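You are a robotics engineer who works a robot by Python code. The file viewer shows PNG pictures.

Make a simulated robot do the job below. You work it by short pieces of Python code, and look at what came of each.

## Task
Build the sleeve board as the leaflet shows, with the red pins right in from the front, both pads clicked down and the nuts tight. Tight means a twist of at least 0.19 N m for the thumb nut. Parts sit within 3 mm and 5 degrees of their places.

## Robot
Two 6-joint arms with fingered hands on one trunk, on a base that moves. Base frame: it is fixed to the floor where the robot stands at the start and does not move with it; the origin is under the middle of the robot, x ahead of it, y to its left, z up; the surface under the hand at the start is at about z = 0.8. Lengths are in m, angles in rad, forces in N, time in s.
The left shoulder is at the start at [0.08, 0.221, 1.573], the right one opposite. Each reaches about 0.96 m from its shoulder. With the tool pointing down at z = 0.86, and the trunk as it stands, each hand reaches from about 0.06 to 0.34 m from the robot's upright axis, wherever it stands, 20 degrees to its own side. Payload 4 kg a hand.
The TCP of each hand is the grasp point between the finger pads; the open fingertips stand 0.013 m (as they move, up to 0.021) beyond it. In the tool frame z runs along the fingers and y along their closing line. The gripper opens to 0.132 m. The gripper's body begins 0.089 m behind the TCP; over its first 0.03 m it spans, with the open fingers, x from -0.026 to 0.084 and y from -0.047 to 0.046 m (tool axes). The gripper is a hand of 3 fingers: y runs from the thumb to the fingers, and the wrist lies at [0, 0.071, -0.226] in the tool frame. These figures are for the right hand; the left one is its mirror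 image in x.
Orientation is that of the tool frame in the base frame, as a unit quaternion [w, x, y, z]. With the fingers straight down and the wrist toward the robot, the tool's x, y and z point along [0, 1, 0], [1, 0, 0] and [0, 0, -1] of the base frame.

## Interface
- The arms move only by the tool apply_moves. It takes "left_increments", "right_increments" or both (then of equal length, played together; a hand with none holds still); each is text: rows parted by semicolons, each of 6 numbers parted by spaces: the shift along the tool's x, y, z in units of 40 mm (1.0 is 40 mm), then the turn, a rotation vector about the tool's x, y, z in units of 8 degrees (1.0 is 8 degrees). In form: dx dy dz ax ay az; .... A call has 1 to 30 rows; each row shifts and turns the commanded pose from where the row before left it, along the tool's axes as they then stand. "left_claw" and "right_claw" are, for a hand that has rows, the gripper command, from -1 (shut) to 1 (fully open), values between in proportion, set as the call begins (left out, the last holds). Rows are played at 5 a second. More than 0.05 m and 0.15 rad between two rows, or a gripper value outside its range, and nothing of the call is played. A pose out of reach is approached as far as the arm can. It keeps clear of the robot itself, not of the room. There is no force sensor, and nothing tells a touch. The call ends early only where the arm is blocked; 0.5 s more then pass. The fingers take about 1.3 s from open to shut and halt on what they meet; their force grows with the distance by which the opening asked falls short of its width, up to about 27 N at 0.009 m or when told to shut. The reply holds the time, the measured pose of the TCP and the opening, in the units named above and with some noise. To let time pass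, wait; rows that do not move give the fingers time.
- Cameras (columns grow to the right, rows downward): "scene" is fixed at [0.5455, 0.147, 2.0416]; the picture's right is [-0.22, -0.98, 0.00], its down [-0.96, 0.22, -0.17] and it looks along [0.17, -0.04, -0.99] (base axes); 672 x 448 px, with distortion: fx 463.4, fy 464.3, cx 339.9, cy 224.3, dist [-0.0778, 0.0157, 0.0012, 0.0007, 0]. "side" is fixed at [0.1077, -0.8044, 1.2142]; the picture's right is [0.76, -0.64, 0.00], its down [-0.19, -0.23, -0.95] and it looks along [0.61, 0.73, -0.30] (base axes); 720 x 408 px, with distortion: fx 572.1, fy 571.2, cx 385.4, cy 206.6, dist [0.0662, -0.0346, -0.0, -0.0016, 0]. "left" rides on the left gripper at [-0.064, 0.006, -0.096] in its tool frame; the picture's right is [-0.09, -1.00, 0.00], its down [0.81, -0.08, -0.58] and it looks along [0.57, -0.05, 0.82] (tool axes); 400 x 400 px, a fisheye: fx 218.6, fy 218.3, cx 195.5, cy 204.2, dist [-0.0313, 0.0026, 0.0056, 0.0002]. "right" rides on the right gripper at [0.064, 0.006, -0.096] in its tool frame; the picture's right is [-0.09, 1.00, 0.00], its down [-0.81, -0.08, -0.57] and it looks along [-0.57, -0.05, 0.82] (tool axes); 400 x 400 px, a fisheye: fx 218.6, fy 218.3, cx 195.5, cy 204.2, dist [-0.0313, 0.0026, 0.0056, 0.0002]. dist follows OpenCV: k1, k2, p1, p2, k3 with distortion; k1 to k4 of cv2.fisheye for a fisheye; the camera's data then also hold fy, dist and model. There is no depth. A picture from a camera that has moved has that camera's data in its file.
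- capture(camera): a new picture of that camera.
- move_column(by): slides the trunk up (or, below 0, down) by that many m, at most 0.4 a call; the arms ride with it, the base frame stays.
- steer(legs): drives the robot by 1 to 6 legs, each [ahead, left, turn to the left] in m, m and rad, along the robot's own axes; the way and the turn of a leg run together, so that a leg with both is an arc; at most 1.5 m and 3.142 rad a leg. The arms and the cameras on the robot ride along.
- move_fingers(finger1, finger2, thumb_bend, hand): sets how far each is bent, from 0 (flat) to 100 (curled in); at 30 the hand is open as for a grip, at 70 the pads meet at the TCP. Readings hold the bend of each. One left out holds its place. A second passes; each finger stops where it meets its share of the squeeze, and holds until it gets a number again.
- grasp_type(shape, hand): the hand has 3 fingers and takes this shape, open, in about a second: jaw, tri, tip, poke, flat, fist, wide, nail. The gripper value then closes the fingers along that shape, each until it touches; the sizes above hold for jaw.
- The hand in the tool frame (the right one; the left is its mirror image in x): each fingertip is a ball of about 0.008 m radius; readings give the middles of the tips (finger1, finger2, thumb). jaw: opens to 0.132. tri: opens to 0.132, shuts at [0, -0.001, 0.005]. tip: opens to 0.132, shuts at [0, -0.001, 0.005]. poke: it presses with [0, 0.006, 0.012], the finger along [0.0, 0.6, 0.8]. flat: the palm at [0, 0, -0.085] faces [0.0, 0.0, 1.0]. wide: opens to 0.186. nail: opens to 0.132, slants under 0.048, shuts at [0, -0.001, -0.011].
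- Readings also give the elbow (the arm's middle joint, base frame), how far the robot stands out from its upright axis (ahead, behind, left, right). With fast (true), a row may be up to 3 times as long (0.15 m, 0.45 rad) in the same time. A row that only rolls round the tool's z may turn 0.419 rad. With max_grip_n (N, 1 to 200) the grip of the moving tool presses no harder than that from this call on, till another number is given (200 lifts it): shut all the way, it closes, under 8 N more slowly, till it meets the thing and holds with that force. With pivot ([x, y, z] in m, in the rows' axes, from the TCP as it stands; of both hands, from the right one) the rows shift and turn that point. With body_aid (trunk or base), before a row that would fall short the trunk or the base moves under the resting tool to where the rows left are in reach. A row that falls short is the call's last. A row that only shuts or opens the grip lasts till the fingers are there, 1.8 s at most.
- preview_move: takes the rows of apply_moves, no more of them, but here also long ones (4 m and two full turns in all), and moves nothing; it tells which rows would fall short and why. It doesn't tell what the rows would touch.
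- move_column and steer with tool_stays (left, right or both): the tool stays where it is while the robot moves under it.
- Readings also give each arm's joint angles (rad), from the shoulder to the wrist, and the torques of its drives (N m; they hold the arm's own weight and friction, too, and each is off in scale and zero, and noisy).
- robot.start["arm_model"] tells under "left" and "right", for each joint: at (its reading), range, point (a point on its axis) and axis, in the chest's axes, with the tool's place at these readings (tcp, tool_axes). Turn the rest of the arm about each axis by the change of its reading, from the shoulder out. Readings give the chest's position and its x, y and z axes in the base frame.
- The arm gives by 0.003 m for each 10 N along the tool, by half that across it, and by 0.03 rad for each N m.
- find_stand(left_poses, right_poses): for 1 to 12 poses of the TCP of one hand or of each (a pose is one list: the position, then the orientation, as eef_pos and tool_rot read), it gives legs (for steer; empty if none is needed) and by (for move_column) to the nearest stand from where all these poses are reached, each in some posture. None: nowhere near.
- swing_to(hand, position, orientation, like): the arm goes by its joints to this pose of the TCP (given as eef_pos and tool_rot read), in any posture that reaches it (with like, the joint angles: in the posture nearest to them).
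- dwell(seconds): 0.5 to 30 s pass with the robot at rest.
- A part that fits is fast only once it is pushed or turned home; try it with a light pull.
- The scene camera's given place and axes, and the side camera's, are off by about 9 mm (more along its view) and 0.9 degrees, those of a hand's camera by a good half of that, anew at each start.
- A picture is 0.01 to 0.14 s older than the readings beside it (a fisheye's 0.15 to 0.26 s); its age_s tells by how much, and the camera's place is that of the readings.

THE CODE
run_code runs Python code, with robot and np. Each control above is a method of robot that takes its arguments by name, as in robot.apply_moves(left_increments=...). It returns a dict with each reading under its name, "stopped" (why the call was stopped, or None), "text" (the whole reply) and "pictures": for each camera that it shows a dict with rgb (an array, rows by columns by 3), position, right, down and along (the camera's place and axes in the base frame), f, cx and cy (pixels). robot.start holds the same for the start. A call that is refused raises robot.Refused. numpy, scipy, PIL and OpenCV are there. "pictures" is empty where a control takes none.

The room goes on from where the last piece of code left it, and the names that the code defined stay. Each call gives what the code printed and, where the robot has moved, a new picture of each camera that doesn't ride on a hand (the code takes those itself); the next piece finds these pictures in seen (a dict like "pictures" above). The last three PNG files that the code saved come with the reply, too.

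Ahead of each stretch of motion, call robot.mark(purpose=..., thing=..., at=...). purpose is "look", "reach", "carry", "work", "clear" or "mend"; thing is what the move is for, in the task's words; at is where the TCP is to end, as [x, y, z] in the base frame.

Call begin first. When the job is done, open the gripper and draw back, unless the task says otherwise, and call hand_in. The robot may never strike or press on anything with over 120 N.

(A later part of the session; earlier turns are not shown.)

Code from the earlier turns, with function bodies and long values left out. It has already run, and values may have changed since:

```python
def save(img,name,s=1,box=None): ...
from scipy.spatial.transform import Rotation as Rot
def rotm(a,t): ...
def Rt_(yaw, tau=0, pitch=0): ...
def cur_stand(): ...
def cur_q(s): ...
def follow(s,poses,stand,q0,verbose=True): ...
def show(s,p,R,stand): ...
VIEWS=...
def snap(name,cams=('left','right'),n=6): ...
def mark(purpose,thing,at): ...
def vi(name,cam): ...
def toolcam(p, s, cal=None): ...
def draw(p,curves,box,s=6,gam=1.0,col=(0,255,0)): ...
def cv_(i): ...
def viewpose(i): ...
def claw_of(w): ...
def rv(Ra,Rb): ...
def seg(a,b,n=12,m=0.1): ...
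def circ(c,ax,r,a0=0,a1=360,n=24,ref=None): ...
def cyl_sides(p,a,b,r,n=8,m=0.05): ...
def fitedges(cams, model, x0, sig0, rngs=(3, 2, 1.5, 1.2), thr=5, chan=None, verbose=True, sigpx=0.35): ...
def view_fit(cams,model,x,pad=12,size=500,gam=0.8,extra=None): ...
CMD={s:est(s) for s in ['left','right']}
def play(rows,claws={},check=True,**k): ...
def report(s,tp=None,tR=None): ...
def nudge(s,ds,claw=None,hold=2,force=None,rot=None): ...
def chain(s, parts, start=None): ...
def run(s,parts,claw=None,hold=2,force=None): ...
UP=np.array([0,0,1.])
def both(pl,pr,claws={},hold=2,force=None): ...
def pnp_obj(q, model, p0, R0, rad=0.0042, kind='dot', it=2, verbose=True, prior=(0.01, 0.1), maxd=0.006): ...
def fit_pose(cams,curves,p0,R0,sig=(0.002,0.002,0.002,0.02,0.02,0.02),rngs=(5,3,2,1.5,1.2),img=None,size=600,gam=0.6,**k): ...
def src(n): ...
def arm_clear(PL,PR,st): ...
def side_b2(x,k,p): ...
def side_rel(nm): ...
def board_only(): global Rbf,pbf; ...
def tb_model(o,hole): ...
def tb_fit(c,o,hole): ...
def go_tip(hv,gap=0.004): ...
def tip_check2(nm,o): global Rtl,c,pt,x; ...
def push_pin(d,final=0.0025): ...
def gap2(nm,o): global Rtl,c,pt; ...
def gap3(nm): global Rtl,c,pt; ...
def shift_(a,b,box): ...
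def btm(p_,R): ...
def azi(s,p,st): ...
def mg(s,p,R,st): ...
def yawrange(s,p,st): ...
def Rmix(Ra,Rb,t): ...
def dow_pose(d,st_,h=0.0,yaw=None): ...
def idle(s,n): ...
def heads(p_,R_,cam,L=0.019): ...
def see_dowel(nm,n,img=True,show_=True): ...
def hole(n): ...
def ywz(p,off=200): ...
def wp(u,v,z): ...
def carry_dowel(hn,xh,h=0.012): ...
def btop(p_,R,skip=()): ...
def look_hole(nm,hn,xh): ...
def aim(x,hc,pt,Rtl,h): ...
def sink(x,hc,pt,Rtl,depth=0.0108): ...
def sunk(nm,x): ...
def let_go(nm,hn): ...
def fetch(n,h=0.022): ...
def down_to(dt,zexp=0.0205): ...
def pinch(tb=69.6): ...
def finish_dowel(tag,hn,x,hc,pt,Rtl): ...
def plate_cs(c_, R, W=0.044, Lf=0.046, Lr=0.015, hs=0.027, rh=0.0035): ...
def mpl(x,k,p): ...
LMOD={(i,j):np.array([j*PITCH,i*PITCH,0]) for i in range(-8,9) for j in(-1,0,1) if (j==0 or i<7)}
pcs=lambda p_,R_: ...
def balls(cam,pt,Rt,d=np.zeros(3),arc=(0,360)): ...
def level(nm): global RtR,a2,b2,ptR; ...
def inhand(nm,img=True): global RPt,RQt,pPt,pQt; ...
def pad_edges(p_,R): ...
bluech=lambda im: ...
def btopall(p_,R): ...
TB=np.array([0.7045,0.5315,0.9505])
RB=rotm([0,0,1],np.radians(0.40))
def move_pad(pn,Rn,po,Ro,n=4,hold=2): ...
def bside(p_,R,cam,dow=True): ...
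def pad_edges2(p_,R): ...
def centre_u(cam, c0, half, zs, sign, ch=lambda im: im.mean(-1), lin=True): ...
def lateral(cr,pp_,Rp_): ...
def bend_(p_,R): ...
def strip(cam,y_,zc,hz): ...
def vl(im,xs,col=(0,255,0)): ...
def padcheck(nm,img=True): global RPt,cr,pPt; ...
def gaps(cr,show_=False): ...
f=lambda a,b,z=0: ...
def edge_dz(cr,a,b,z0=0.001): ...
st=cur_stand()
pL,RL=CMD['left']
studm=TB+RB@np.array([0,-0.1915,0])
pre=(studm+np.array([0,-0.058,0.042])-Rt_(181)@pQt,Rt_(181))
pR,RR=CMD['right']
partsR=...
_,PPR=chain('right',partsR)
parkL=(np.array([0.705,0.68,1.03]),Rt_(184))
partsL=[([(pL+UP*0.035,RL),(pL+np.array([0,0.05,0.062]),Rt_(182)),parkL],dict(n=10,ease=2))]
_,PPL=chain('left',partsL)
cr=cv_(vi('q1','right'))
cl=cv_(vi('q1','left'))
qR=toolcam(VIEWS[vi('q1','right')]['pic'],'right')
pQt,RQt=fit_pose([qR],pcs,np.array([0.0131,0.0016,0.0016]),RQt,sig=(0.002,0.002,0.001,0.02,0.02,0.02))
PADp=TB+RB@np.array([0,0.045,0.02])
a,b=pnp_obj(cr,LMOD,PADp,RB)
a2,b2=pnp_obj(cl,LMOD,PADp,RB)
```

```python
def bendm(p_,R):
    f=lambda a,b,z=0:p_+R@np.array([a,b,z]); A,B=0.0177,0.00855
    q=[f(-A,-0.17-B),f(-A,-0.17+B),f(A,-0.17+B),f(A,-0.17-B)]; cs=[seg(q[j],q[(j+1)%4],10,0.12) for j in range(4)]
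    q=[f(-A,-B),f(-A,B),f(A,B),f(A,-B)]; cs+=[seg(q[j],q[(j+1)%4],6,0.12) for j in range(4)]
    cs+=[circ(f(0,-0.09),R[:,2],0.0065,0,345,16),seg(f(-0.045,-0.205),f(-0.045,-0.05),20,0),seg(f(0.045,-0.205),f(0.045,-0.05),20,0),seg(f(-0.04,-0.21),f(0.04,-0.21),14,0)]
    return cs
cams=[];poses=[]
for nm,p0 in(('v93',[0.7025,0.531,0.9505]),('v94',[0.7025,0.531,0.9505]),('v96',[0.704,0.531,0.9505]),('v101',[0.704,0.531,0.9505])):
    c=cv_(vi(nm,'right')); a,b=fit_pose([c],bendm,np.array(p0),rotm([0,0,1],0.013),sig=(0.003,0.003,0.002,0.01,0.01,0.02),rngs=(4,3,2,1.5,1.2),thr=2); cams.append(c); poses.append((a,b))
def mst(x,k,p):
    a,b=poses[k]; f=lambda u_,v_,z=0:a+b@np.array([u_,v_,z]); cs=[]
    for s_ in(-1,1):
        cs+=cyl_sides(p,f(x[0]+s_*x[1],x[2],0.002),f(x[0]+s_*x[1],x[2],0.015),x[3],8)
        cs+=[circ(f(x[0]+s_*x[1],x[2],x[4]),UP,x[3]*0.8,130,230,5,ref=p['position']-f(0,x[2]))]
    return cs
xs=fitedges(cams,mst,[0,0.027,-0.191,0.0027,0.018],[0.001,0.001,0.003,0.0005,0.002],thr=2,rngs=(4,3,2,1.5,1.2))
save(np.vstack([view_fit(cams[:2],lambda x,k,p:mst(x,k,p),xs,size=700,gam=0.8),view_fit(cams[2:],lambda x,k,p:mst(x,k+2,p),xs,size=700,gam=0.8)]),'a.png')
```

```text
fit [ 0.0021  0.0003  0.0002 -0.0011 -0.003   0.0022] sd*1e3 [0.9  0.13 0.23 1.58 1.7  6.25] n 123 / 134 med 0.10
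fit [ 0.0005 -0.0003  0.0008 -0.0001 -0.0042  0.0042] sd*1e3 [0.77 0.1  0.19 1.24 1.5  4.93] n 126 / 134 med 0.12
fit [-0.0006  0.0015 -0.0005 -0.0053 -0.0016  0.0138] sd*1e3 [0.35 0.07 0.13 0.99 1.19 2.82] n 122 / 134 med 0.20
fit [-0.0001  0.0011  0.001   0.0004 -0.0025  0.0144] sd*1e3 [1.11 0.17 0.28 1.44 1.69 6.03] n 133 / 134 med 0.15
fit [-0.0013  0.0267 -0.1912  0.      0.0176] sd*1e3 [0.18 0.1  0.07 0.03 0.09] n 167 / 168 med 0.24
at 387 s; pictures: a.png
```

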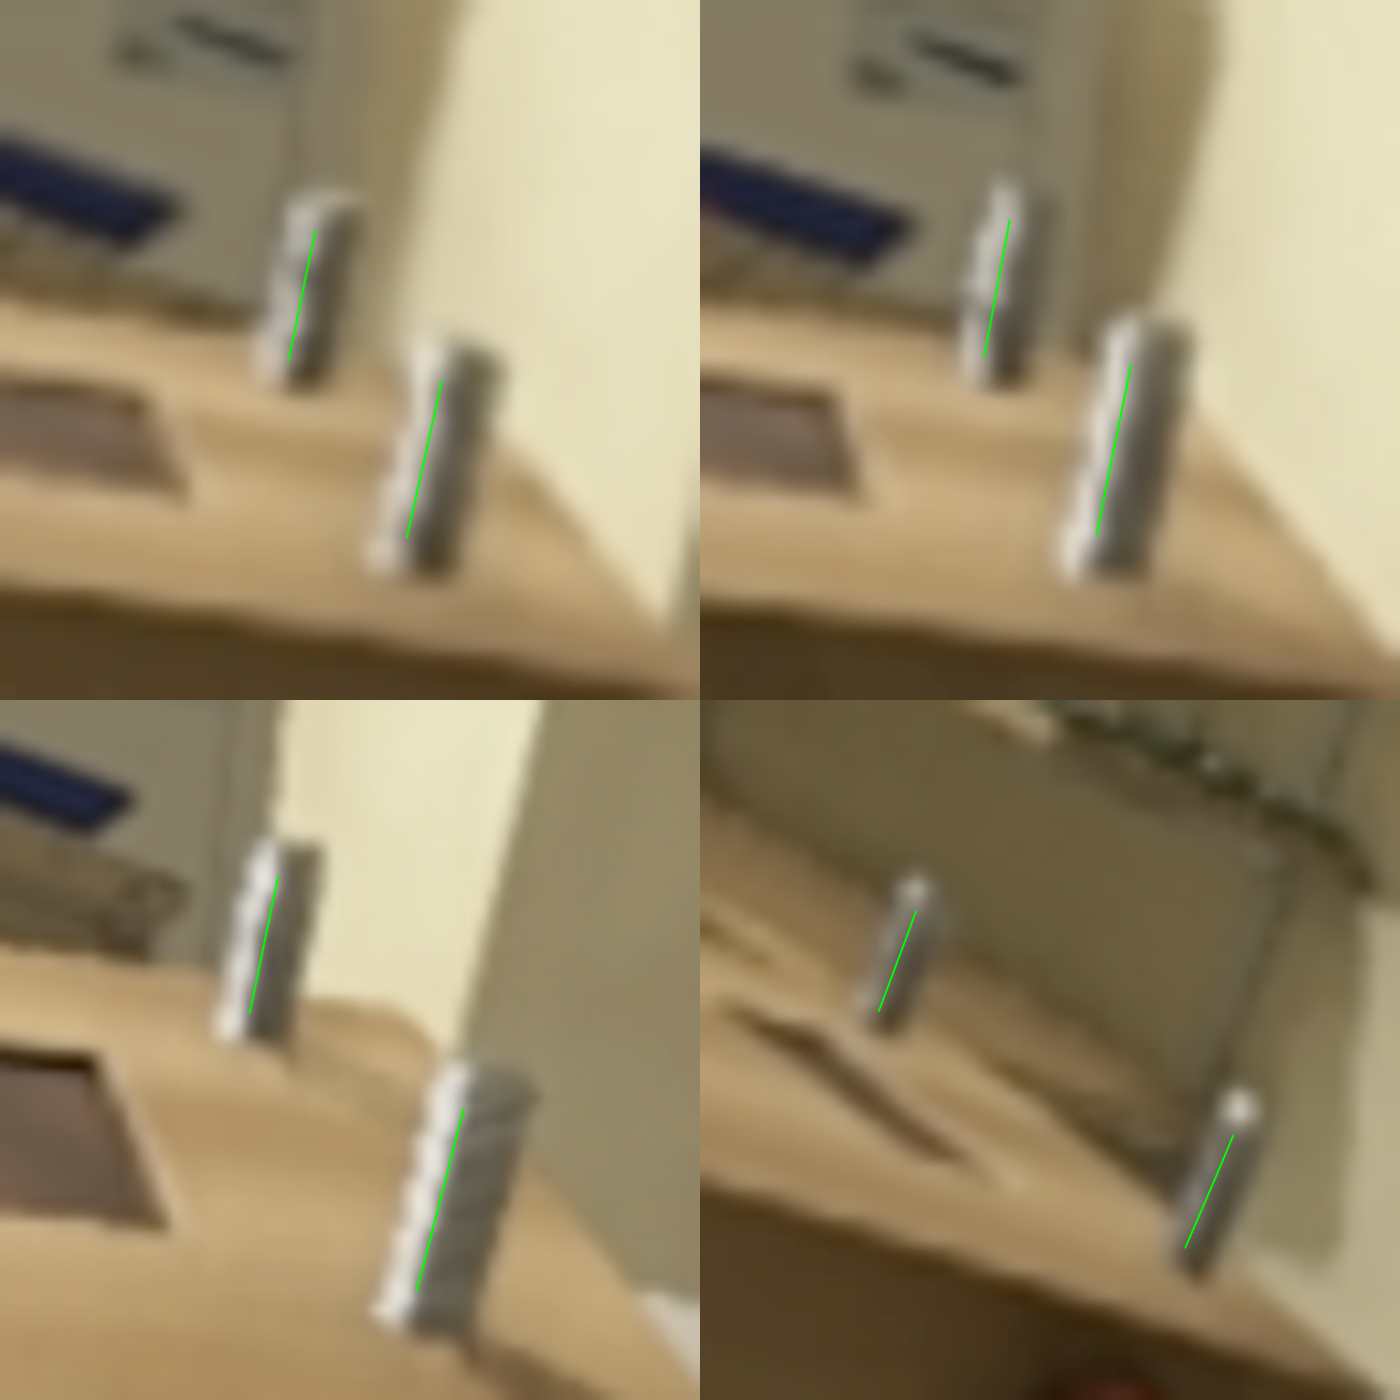

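```python
xs=fitedges(cams[:3],mst,[0,0.027,-0.192,0.003,0.018],[0.0003,0.0003,0.002,0.0001,0.002],thr=2,rngs=(1.2,1.2,1.0))
save(view_fit(cams[:3],mst,xs,size=560,gam=0.8),'a.png')
```

```text
fit [-0.0002  0.0275 -0.1922  0.0029  0.0166] sd*1e3 [0.27 0.12 0.08 0.03 0.09] n 126 / 126 med 0.11
at 387 s; pictures: a.png
```

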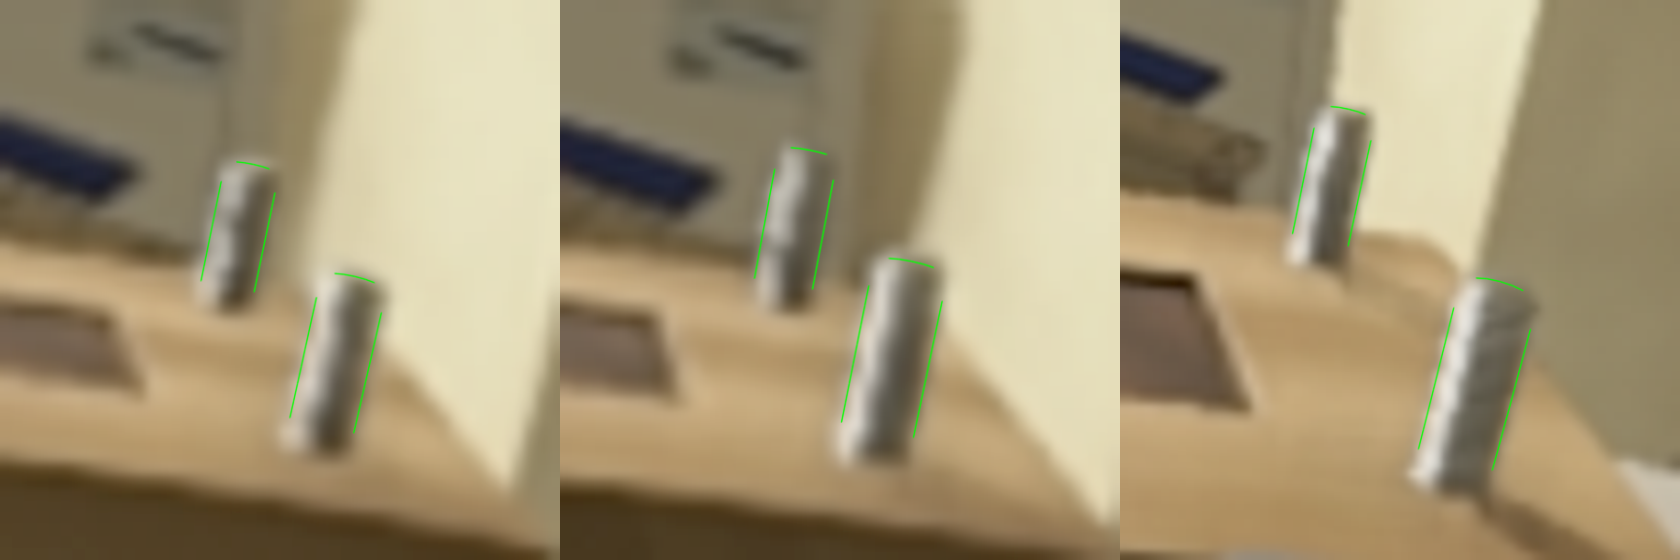

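```python
i=vi('q1','right'); ptR,RtR=viewpose(i); a,b=pnp_obj(cr,LMOD,PADp,RB,verbose=False)
RB=rotm([0,0,1],np.radians(0.1)); TB=np.array([0.7033,0.5325,0.9507]); e=RB[:,0]
endp=a+b@np.array([0,-0.14,0]); studm=endp+RB@np.array([0,-0.097,-0.02]); print(studm)
RQt=Rt_(180).T@Rot.from_rotvec(np.radians([-0.3,-0.45,-0.72])).as_matrix(); pQt=np.array([0.013,0.0017,0.0018])
def move_plate(pn,Rn,ptR,RtR,n=4,via=None):
    Rn_t=Rn@RQt.T; dR=Rn_t@RtR.T; p,R=CMD['right']; tg=p+(pn-Rn_t@pQt-ptR); print('shift',((tg-p)*1000).round(1),rv(dR,np.eye(3)).round(2))
    run('right',[(([(tg+via,dR@R)] if via is not None else [])+[(tg,dR@R)],dict(n=n,ease=1 if n>2 else 0))],hold=2)
move_plate(studm+UP*0.0245,RB,ptR,RtR,n=5,via=np.array([0,-0.014,0.008]))
def platecheck(nm):
    global ptR,RtR,cr,cl,pQt,RQt
    snap(nm,('left','right'),n=10); cr=cv_(vi(nm,'right')); cl=cv_(vi(nm,'left')); ptR,RtR=viewpose(vi(nm,'right'))
    a,b=pnp_obj(cr,LMOD,TB+RB@np.array([0,0.045,0.02]),RB,verbose=False); sm=a+b@np.array([0,-0.237,-0.02])
    pq,Rq=fit_pose([cr],pcs,ptR+RtR@pQt,RtR@RQt,sig=(0.001,0.001,0.0005,0.005,0.005,0.01),rngs=(2,1.5,1.2),verbose=False)
    print('plate in tool',RtR.T@(pq-ptR),'plate - studs (by pad)',((pq-sm)*1000).round(2),rv(Rq,b).round(2))
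    st_=[circ(sm+b@np.array([s_*0.027,0,0.017]),UP,0.003) for s_ in(-1,1)]
    bd=[seg(sm+b@np.array([-0.045,-0.018,0]),sm+b@np.array([0.045,-0.018,0]),20,0)]
    save(np.vstack([draw(cr,pcs(pq,Rq)+st_+bd,(100,105,300,205),8,0.8),draw(cr,[],(100,105,300,205),8,0.8)]),'a.png'); save(draw(cl,[],(120,305,220,360),14,0.8),'b.png')
    return pq,Rq,sm,b
pq,Rq,sm,b=platecheck('q2')
```

```text
[0.7038 0.3414 0.9514]
shift [ -4.1  58.1 -17. ] [0.27 0.46 0.03]
right t 388.9 p [0.7043 0.3542 0.9776] err mm [1.1 0.1 0.3] deg [-0.29  0.01 -0.13] | vs cmd [1.1 0.1 0.3] [-0.29  0.01 -0.13] w 0.0787 tips [[0.0121, 0.0508, 0.005], [-0.012, 0.0488, 0.0046], [0.0, -0.0483, 0.0039]] q [ 0.38  0.44  2.1   0.26 -1.87  2.91] tq [-0.47 17.94  4.62  0.53  0.6  -0.03]
plate in tool [0.013  0.0016 0.0017] plate - studs (by pad) [-0.99 -0.99 25.75] [0.58 0.12 0.14]
at 389 s; pictures: scene, side, a.png, b.png
```

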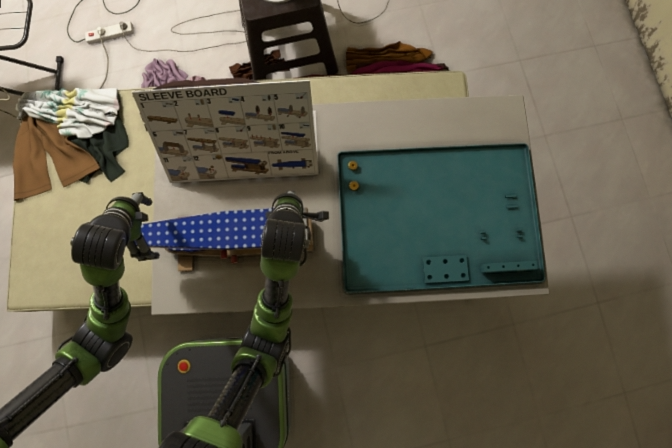

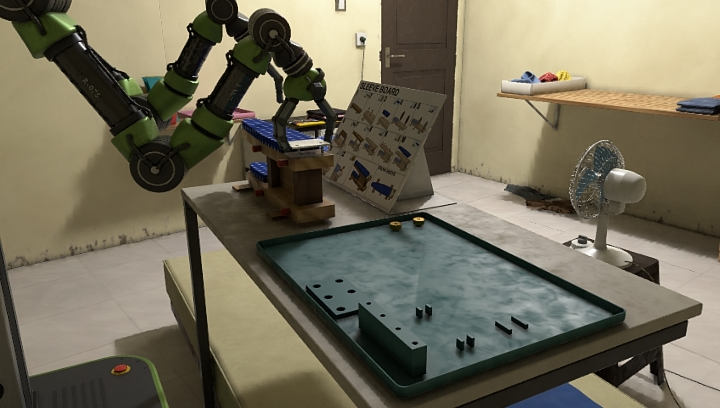

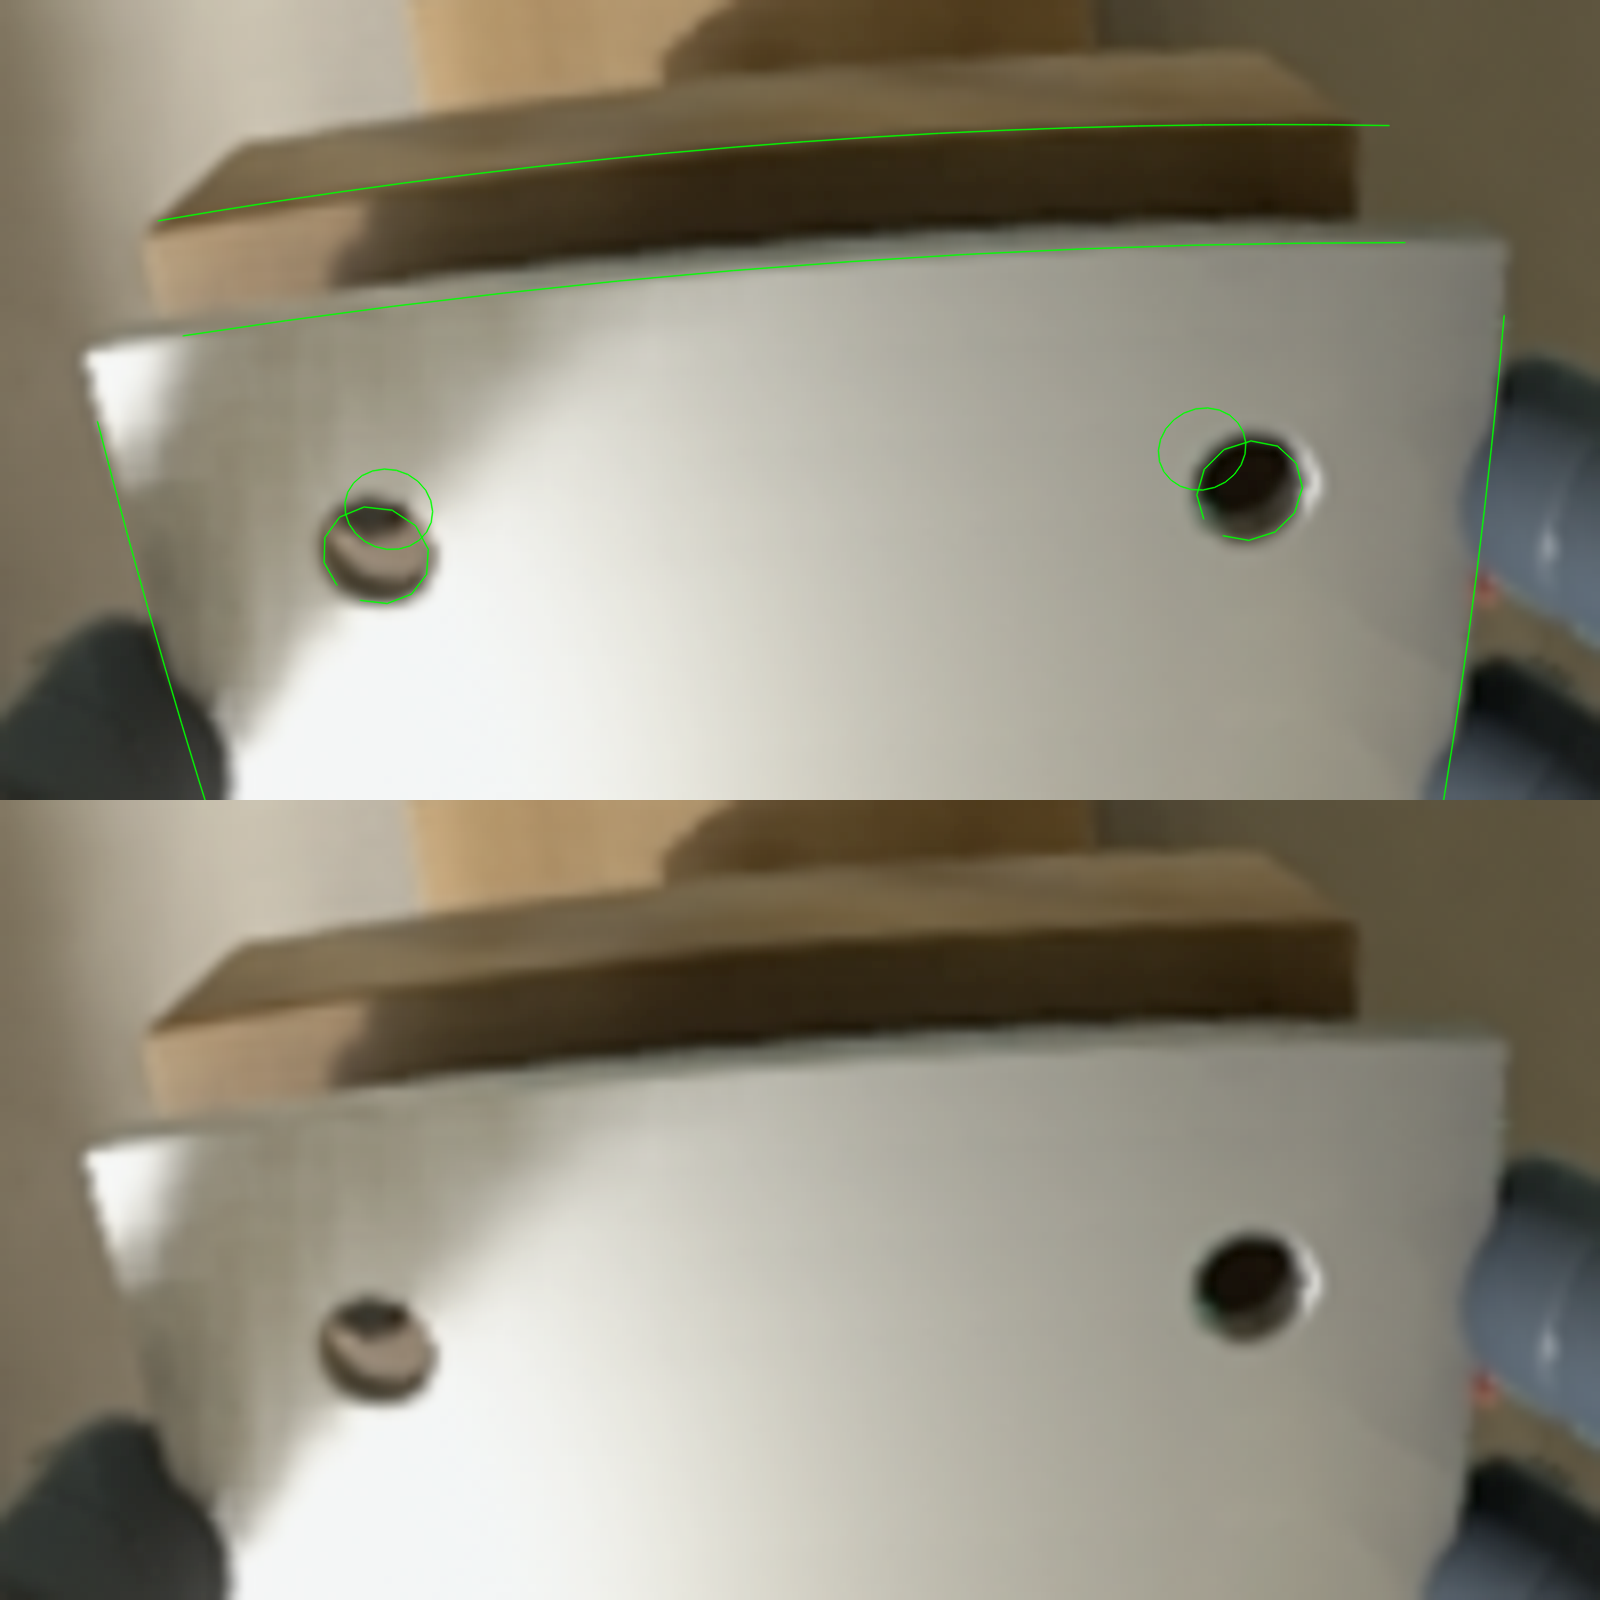

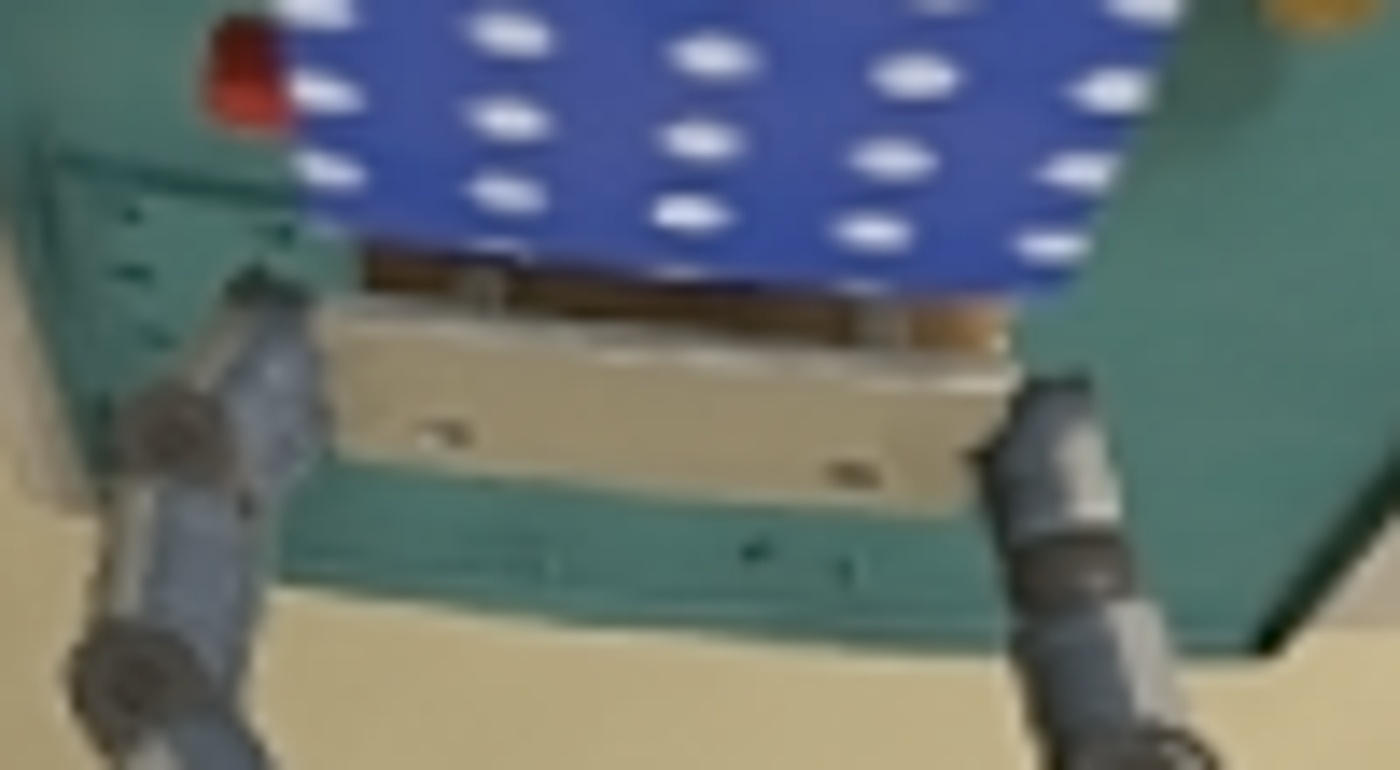

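```python
def mend(x,k,p):
    R=rotm([0,0,1],x[3])@RB; o=sm+x[:3]; f=lambda a,b_,z=0:o+R@np.array([a,b_,z]); W=x[4]
    return [seg(f(-W,-0.018),f(W,-0.018),24,0.04),seg(f(-W,-0.018,-0.025),f(W,-0.018,-0.025),24,0.04)]+[seg(f(s_*W,-0.018),f(s_*W,-0.018,-0.025),8,0.1) for s_ in(-1,1)]+[seg(f(s_*W,-0.017),f(s_*W,-0.0115),5,0) for s_ in(-1,1)]
for sz,sw in((0.002,1e-5),(1e-5,0.001),(0.001,0.0005)):
    xe=fitedges([cr],mend,[0.0013,0,0,0,0.045],[0.002,0.002,sz,0.01,sw],thr=2,rngs=(3,2,1.5,1.2))
    print('plate - studs',((pq-sm-xe[:3])*1000).round(2),np.degrees(xe[3]))
print(ptR,sm,pq)
def mstud(x,k,p):
    o=sm+x; return [circ(o+RB@np.array([0.027,0,0.017]),UP,0.003,130,230,8,ref=p['position']-o)]
# left camera: studs against the plate's holes and edges
def mL(x,k,p): return cyl_sides(p,sm+[x[0]-0.027,0,0.0],sm+[x[0]-0.027,0,0.006],0.003,4)+cyl_sides(p,sm+[x[0]+0.027,0,0.0],sm+[x[0]+0.027,0,0.006],0.003,4)
xl=fitedges([cl],mL,[0],[0.003],thr=1,rngs=(2,1.5,1.2))
xq=fitedges([cl],lambda x,k,p:pcs(pq+x,Rq),[0,0,0],[0.003,1e-5,0.002],thr=2,rngs=(2,1.5,1.2)); print('left cam: plate-studs u',(pq[0]+xq[0]-sm[0]-xl[0])*1000)
save(draw(cr,mend(xe,0,cr)+mstud(xe[:3],0,cr),(100,105,300,205),8,0.6),'a.png'); save(draw(cl,mL(xl,0,cl)+pcs(pq+xq,Rq),(120,305,220,360),14,0.6),'b.png')
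```

```text
fit [ 0.0019  0.0004 -0.0011  0.0114  0.045 ] sd*1e3 [0.07 0.05 0.19 1.41 0.01] n 73 / 74 med 0.27
plate - studs [-2.91 -1.36 26.84] 0.6518206044253247
fit [0.0019 0.0001 0.     0.0117 0.0446] sd*1e3 [0.07 0.04 0.01 1.37 0.07] n 73 / 74 med 0.24
plate - studs [-2.87 -1.11 25.75] 0.6682576913186571
fit [ 0.0019 -0.0001  0.0007  0.0117  0.0443] sd*1e3 [0.07 0.17 0.73 1.36 0.27] n 73 / 74 med 0.22
plate - studs [-2.84 -0.94 25.02] 0.6715289406017598
[0.7042 0.3551 0.9782] [0.7037 0.343  0.9507] [0.7027 0.3421 0.9765]
fit [0.0007] sd*1e3 [0.21] n 15 / 16 med 0.26
fit [-0.0008 -0.      0.0015] sd*1e3 [0.15 0.01 0.15] n 72 / 72 med 0.34
left cam: plate-studs u -2.5693332144344954
at 389 s; pictures: a.png, b.png
```

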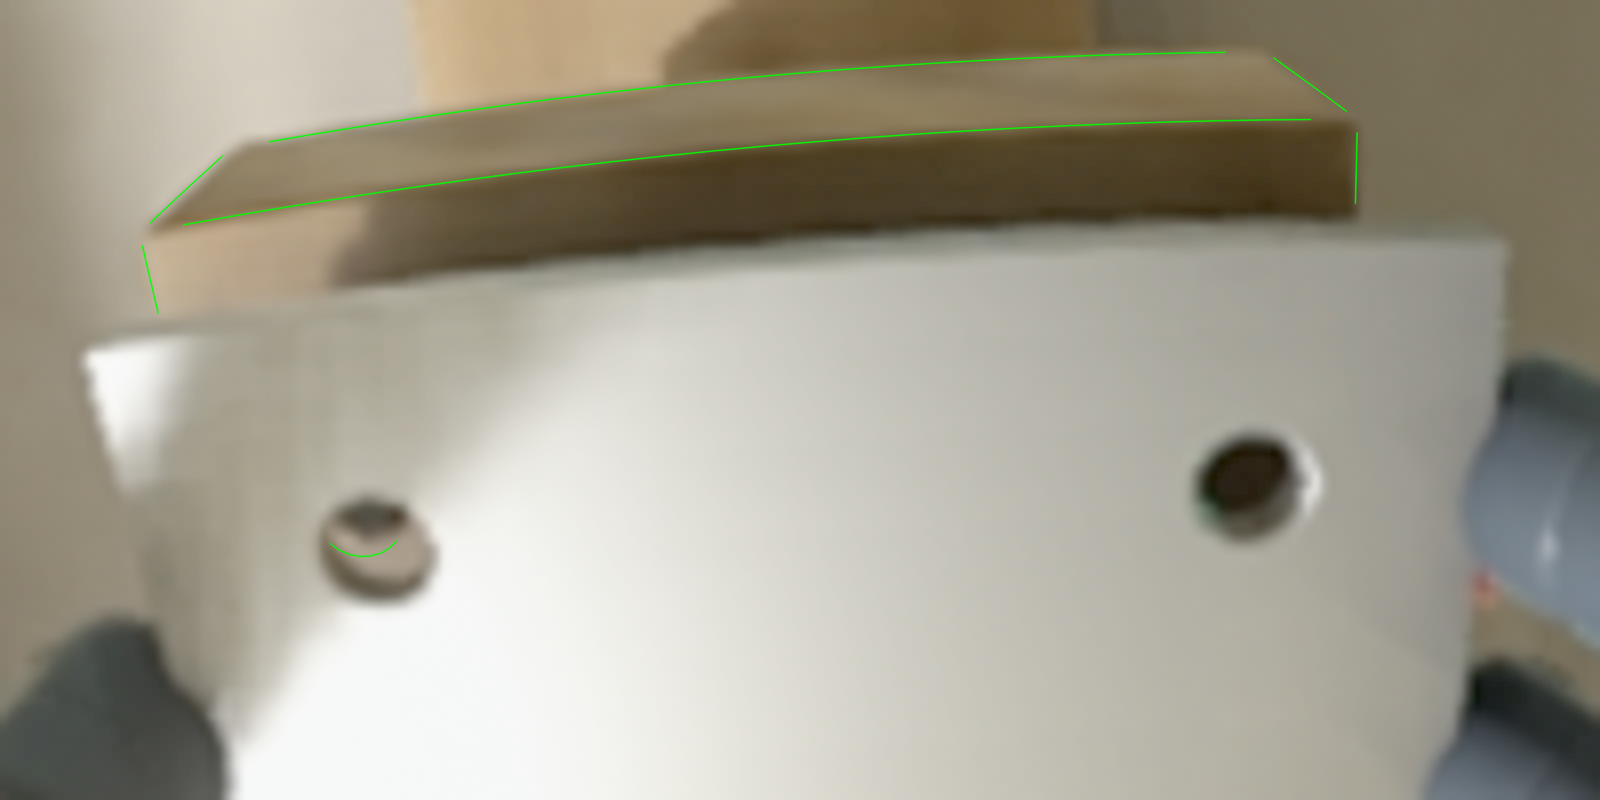

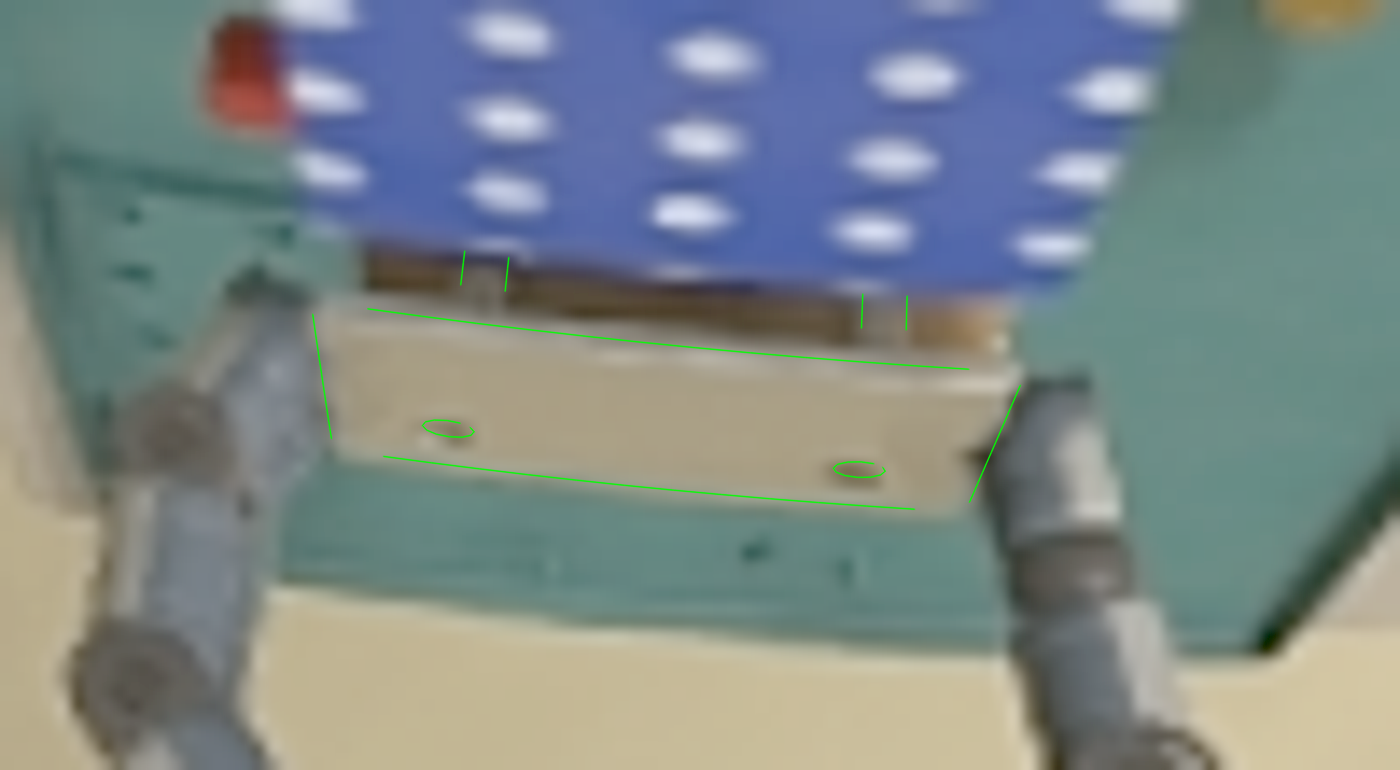

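```python
nudge('right',[[0.0027,0.0006,-0.0015],[0,0,-0.002]],hold=2,rot=[-0.3,0,0.35])
RB=rotm([0,0,1],np.radians(0.6)); e=RB[:,0]; SM=sm+np.array([0.0019,0,0])
def platecheck2(nm):
    global ptR,RtR,cr,cl,sm
    snap(nm,('left','right'),n=10); cr=cv_(vi(nm,'right')); cl=cv_(vi(nm,'left')); ptR,RtR=viewpose(vi(nm,'right')); sm=SM.copy()
    pq,Rq=fit_pose([cr],pcs,ptR+RtR@pQt,RtR@RQt,sig=(0.001,0.001,0.0005,0.005,0.005,0.01),rngs=(2,1.5,1.2),verbose=False)
    a,b=pnp_obj(cr,LMOD,TB+RB@np.array([0,0.045,0.02]),rotm([0,0,1],0.002),verbose=False); sm=a+b@np.array([0.0019,-0.237,-0.02])
    print('plate in tool',RtR.T@(pq-ptR),'plate - studs (by pad)',((pq-sm)*1000).round(2),rv(Rq,RB).round(2))
    st_=[circ(sm+RB@np.array([s_*0.027,0,0.0167]),UP,0.003) for s_ in(-1,1)]
    save(np.vstack([np.hstack([draw(cr,cs,bx,20,0.6) for bx in((128,152,168,192),(236,146,276,186))]) for cs in(st_+pcs(pq,Rq),[])]),'a.png'); save(draw(cl,[],(120,305,220,360),14,0.8),'b.png')
    return pq,Rq
pq,Rq=platecheck2('q3')
```

```text
right t 389.8 p [0.7055 0.3551 0.9746]  | vs cmd [-0.3  0.3  0.7] [ 0.16  0.14 -0.03] w 0.0787 tips [[0.0121, 0.0508, 0.005], [-0.012, 0.0488, 0.0046], [0.0, -0.0483, 0.0039]] q [ 0.38  0.43  2.09  0.27 -1.86  2.9 ] tq [ 0.22 17.8   4.29  0.57  0.69 -0.12]
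plate in tool [0.013  0.0016 0.0016] plate - studs (by pad) [-0.88  1.95 21.52] [0.66 0.32 0.05]
at 390 s; pictures: scene, side, a.png, b.png
```

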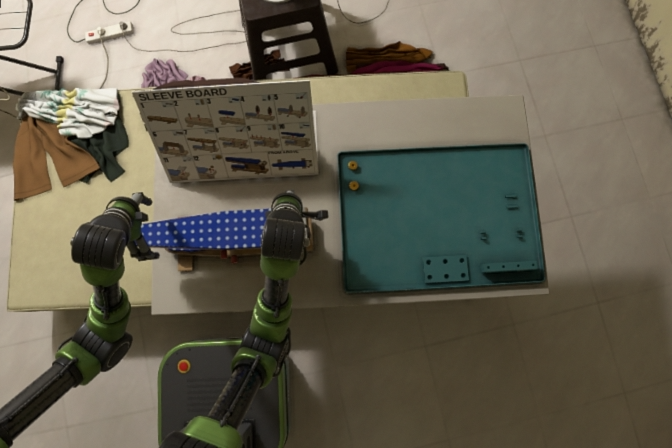

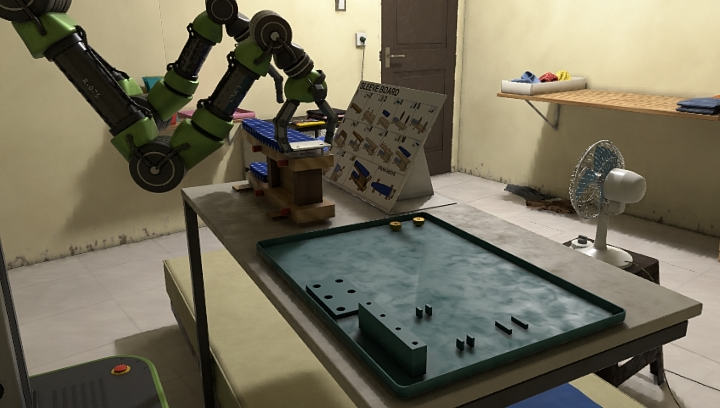

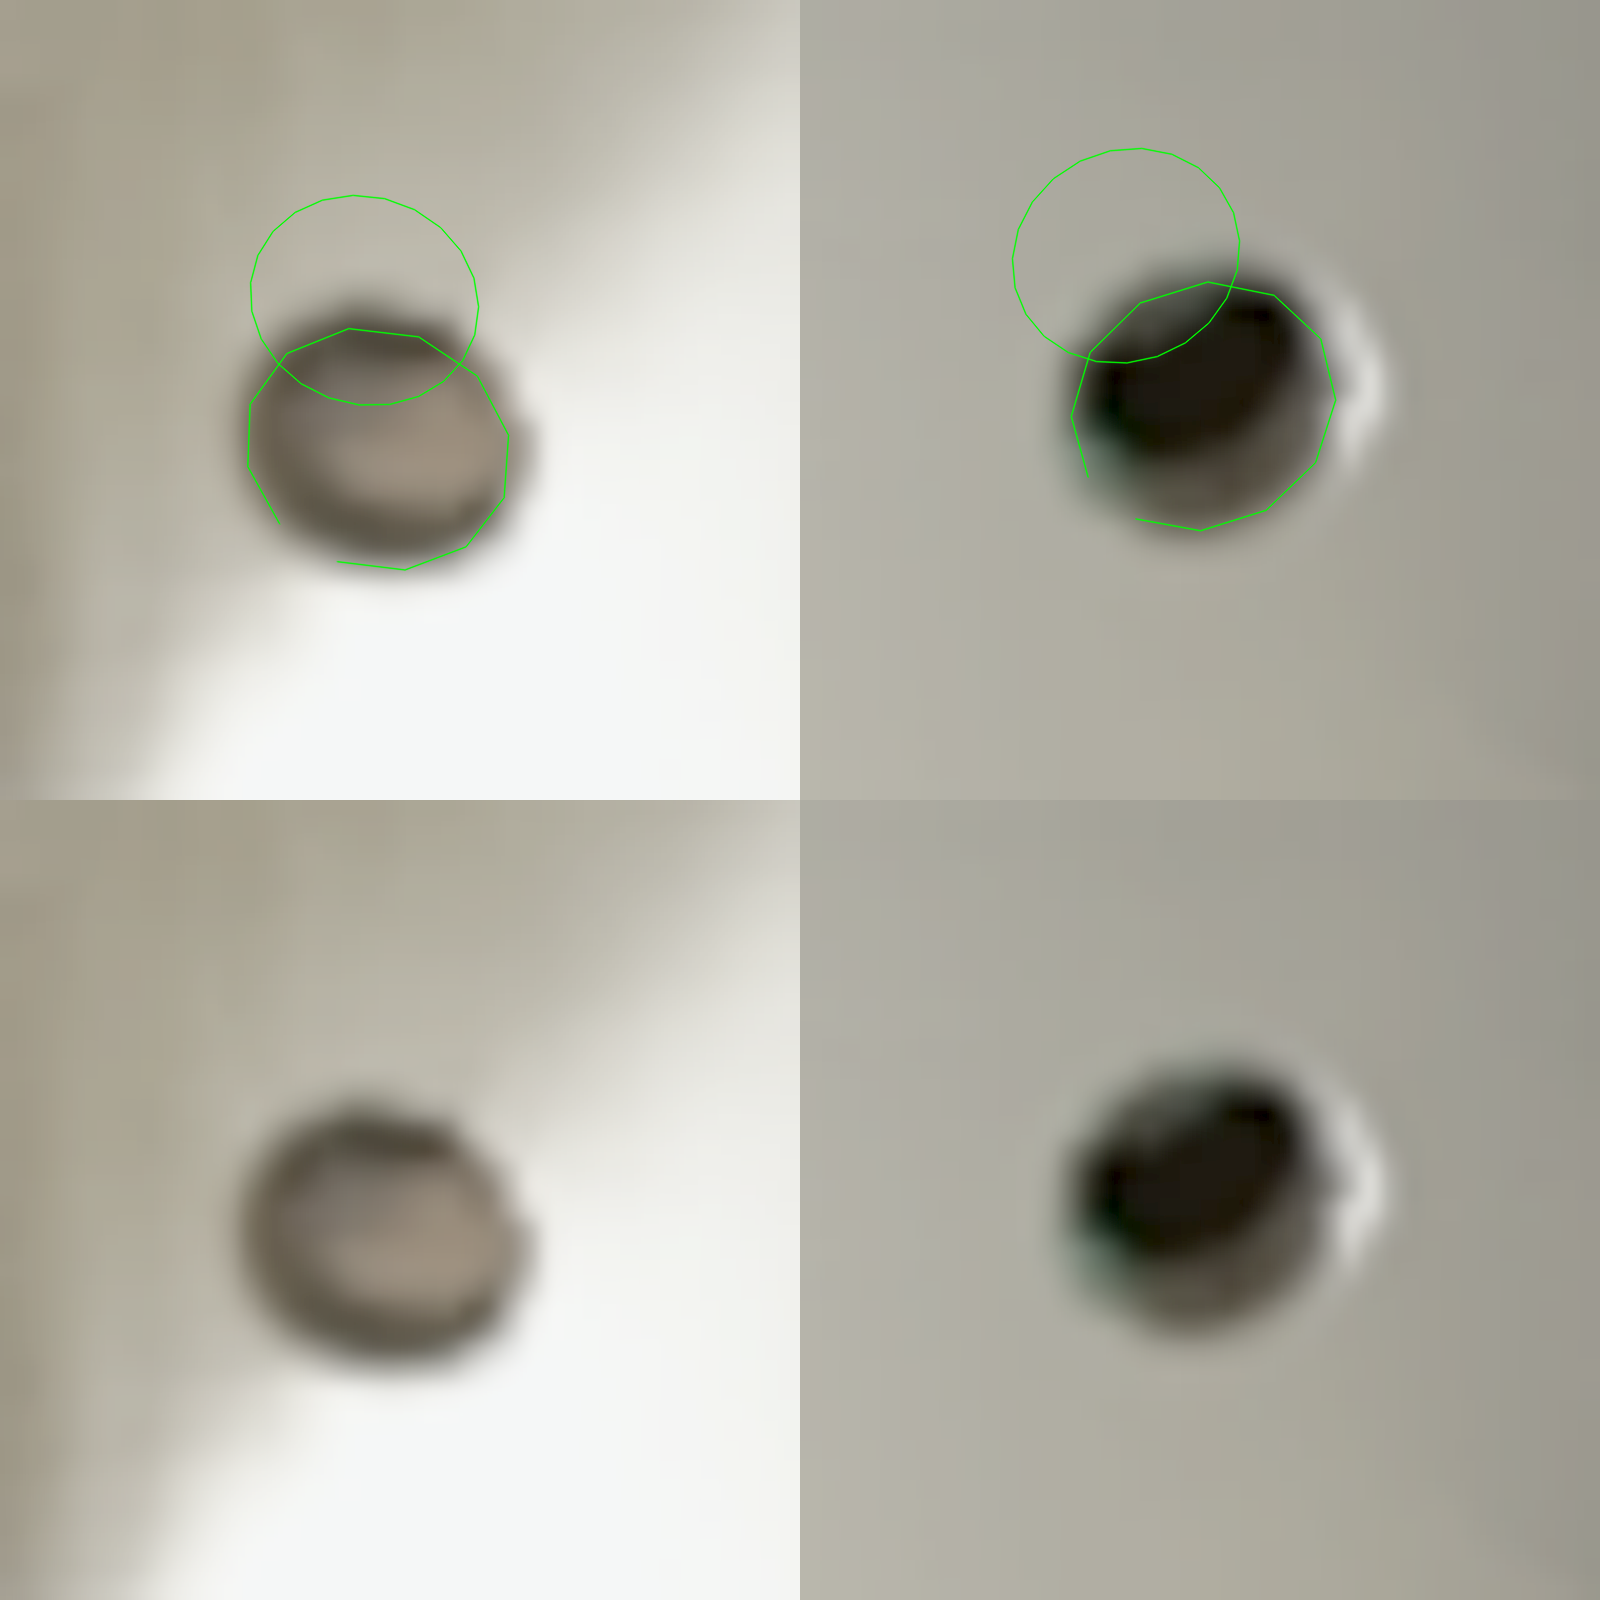

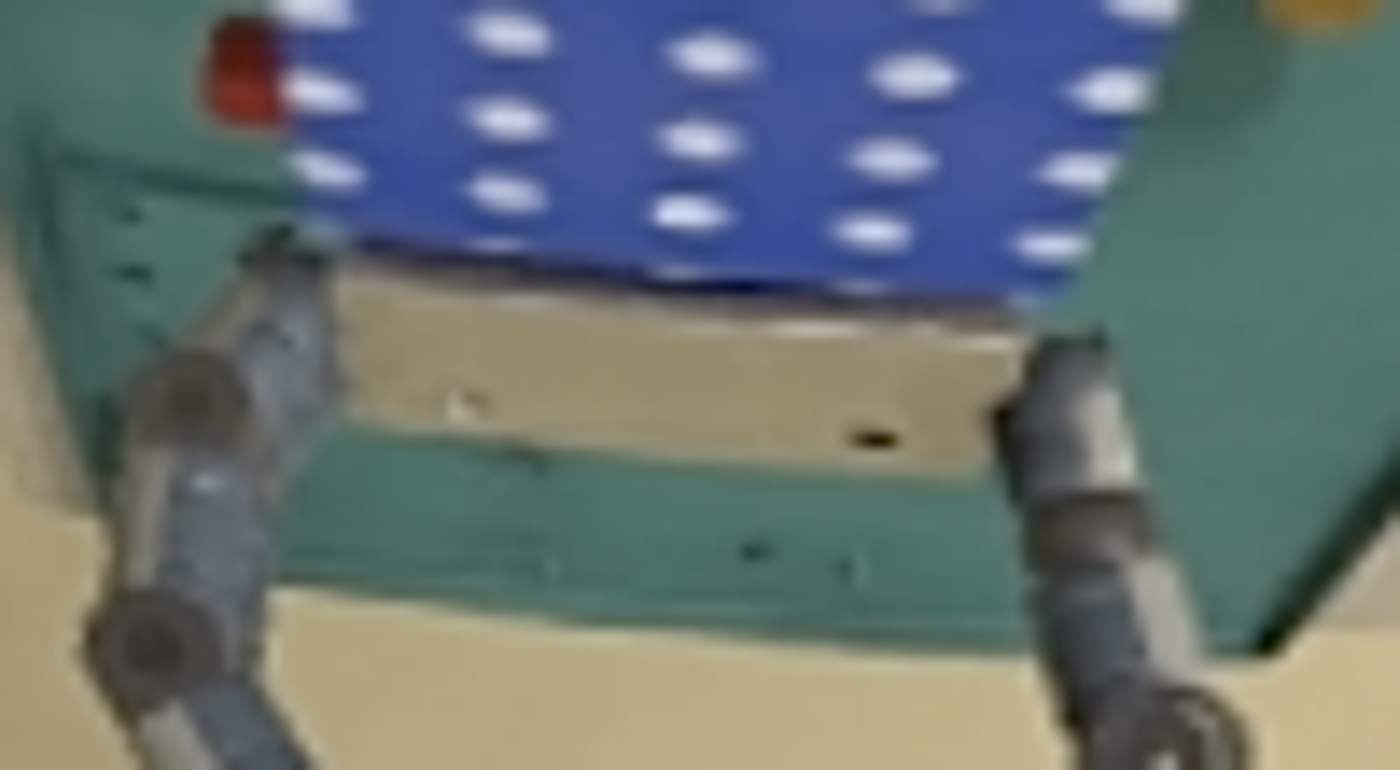

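```python
pq,Rq=platecheck2('q3b')
xe=fitedges([cr],mend,[0,0,0,0,0.0446],[0.002,0.002,1e-5,0.01,0.0003],thr=2,rngs=(3,2,1.5,1.2)); d_=pq-sm-xe[:3]; print('plate - studs by end',(d_*1000).round(2))
d2=0.5*(d_+(pq-sm))
nudge('right',[[-d2[0],-d2[1],0]],hold=2)
pq,Rq=platecheck2('q4')
xe=fitedges([cr],mend,[0,0,0,0,0.0446],[0.002,0.002,1e-5,0.01,0.0003],thr=2,rngs=(3,2,1.5,1.2)); d_=pq-sm-xe[:3]; print('plate - studs by end',(d_*1000).round(2))
```

```text
plate in tool [0.013  0.0016 0.0017] plate - studs (by pad) [-0.91  1.96 21.49] [0.68 0.29 0.02]
fit [-0.0001  0.0001  0.      0.0003  0.0444] sd*1e3 [0.07 0.04 0.01 1.31 0.07] n 74 / 74 med 0.22
plate - studs by end [-0.8   1.84 21.49]
right t 390.5 p [0.7068 0.353  0.9742]  | vs cmd [0.2 0.2 0.4] [0.13 0.04 0.08] w 0.0787 tips [[0.0121, 0.0508, 0.005], [-0.012, 0.0488, 0.0046], [0.0, -0.0483, 0.0039]] q [ 0.38  0.44  2.08  0.27 -1.86  2.9 ] tq [ 0.16 18.47  4.68  0.45  0.66 -0.09]
plate in tool [0.0129 0.0016 0.0017] plate - studs (by pad) [-0.11 -0.01 20.55] [0.63 0.07 0.22]
fit [-0.0002  0.0001  0.      0.0032  0.0443] sd*1e3 [0.09 0.03 0.01 1.35 0.09] n 74 / 74 med 0.21
plate - studs by end [ 0.12 -0.1  20.55]
at 391 s; pictures: scene, side, a.png, b.png
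```

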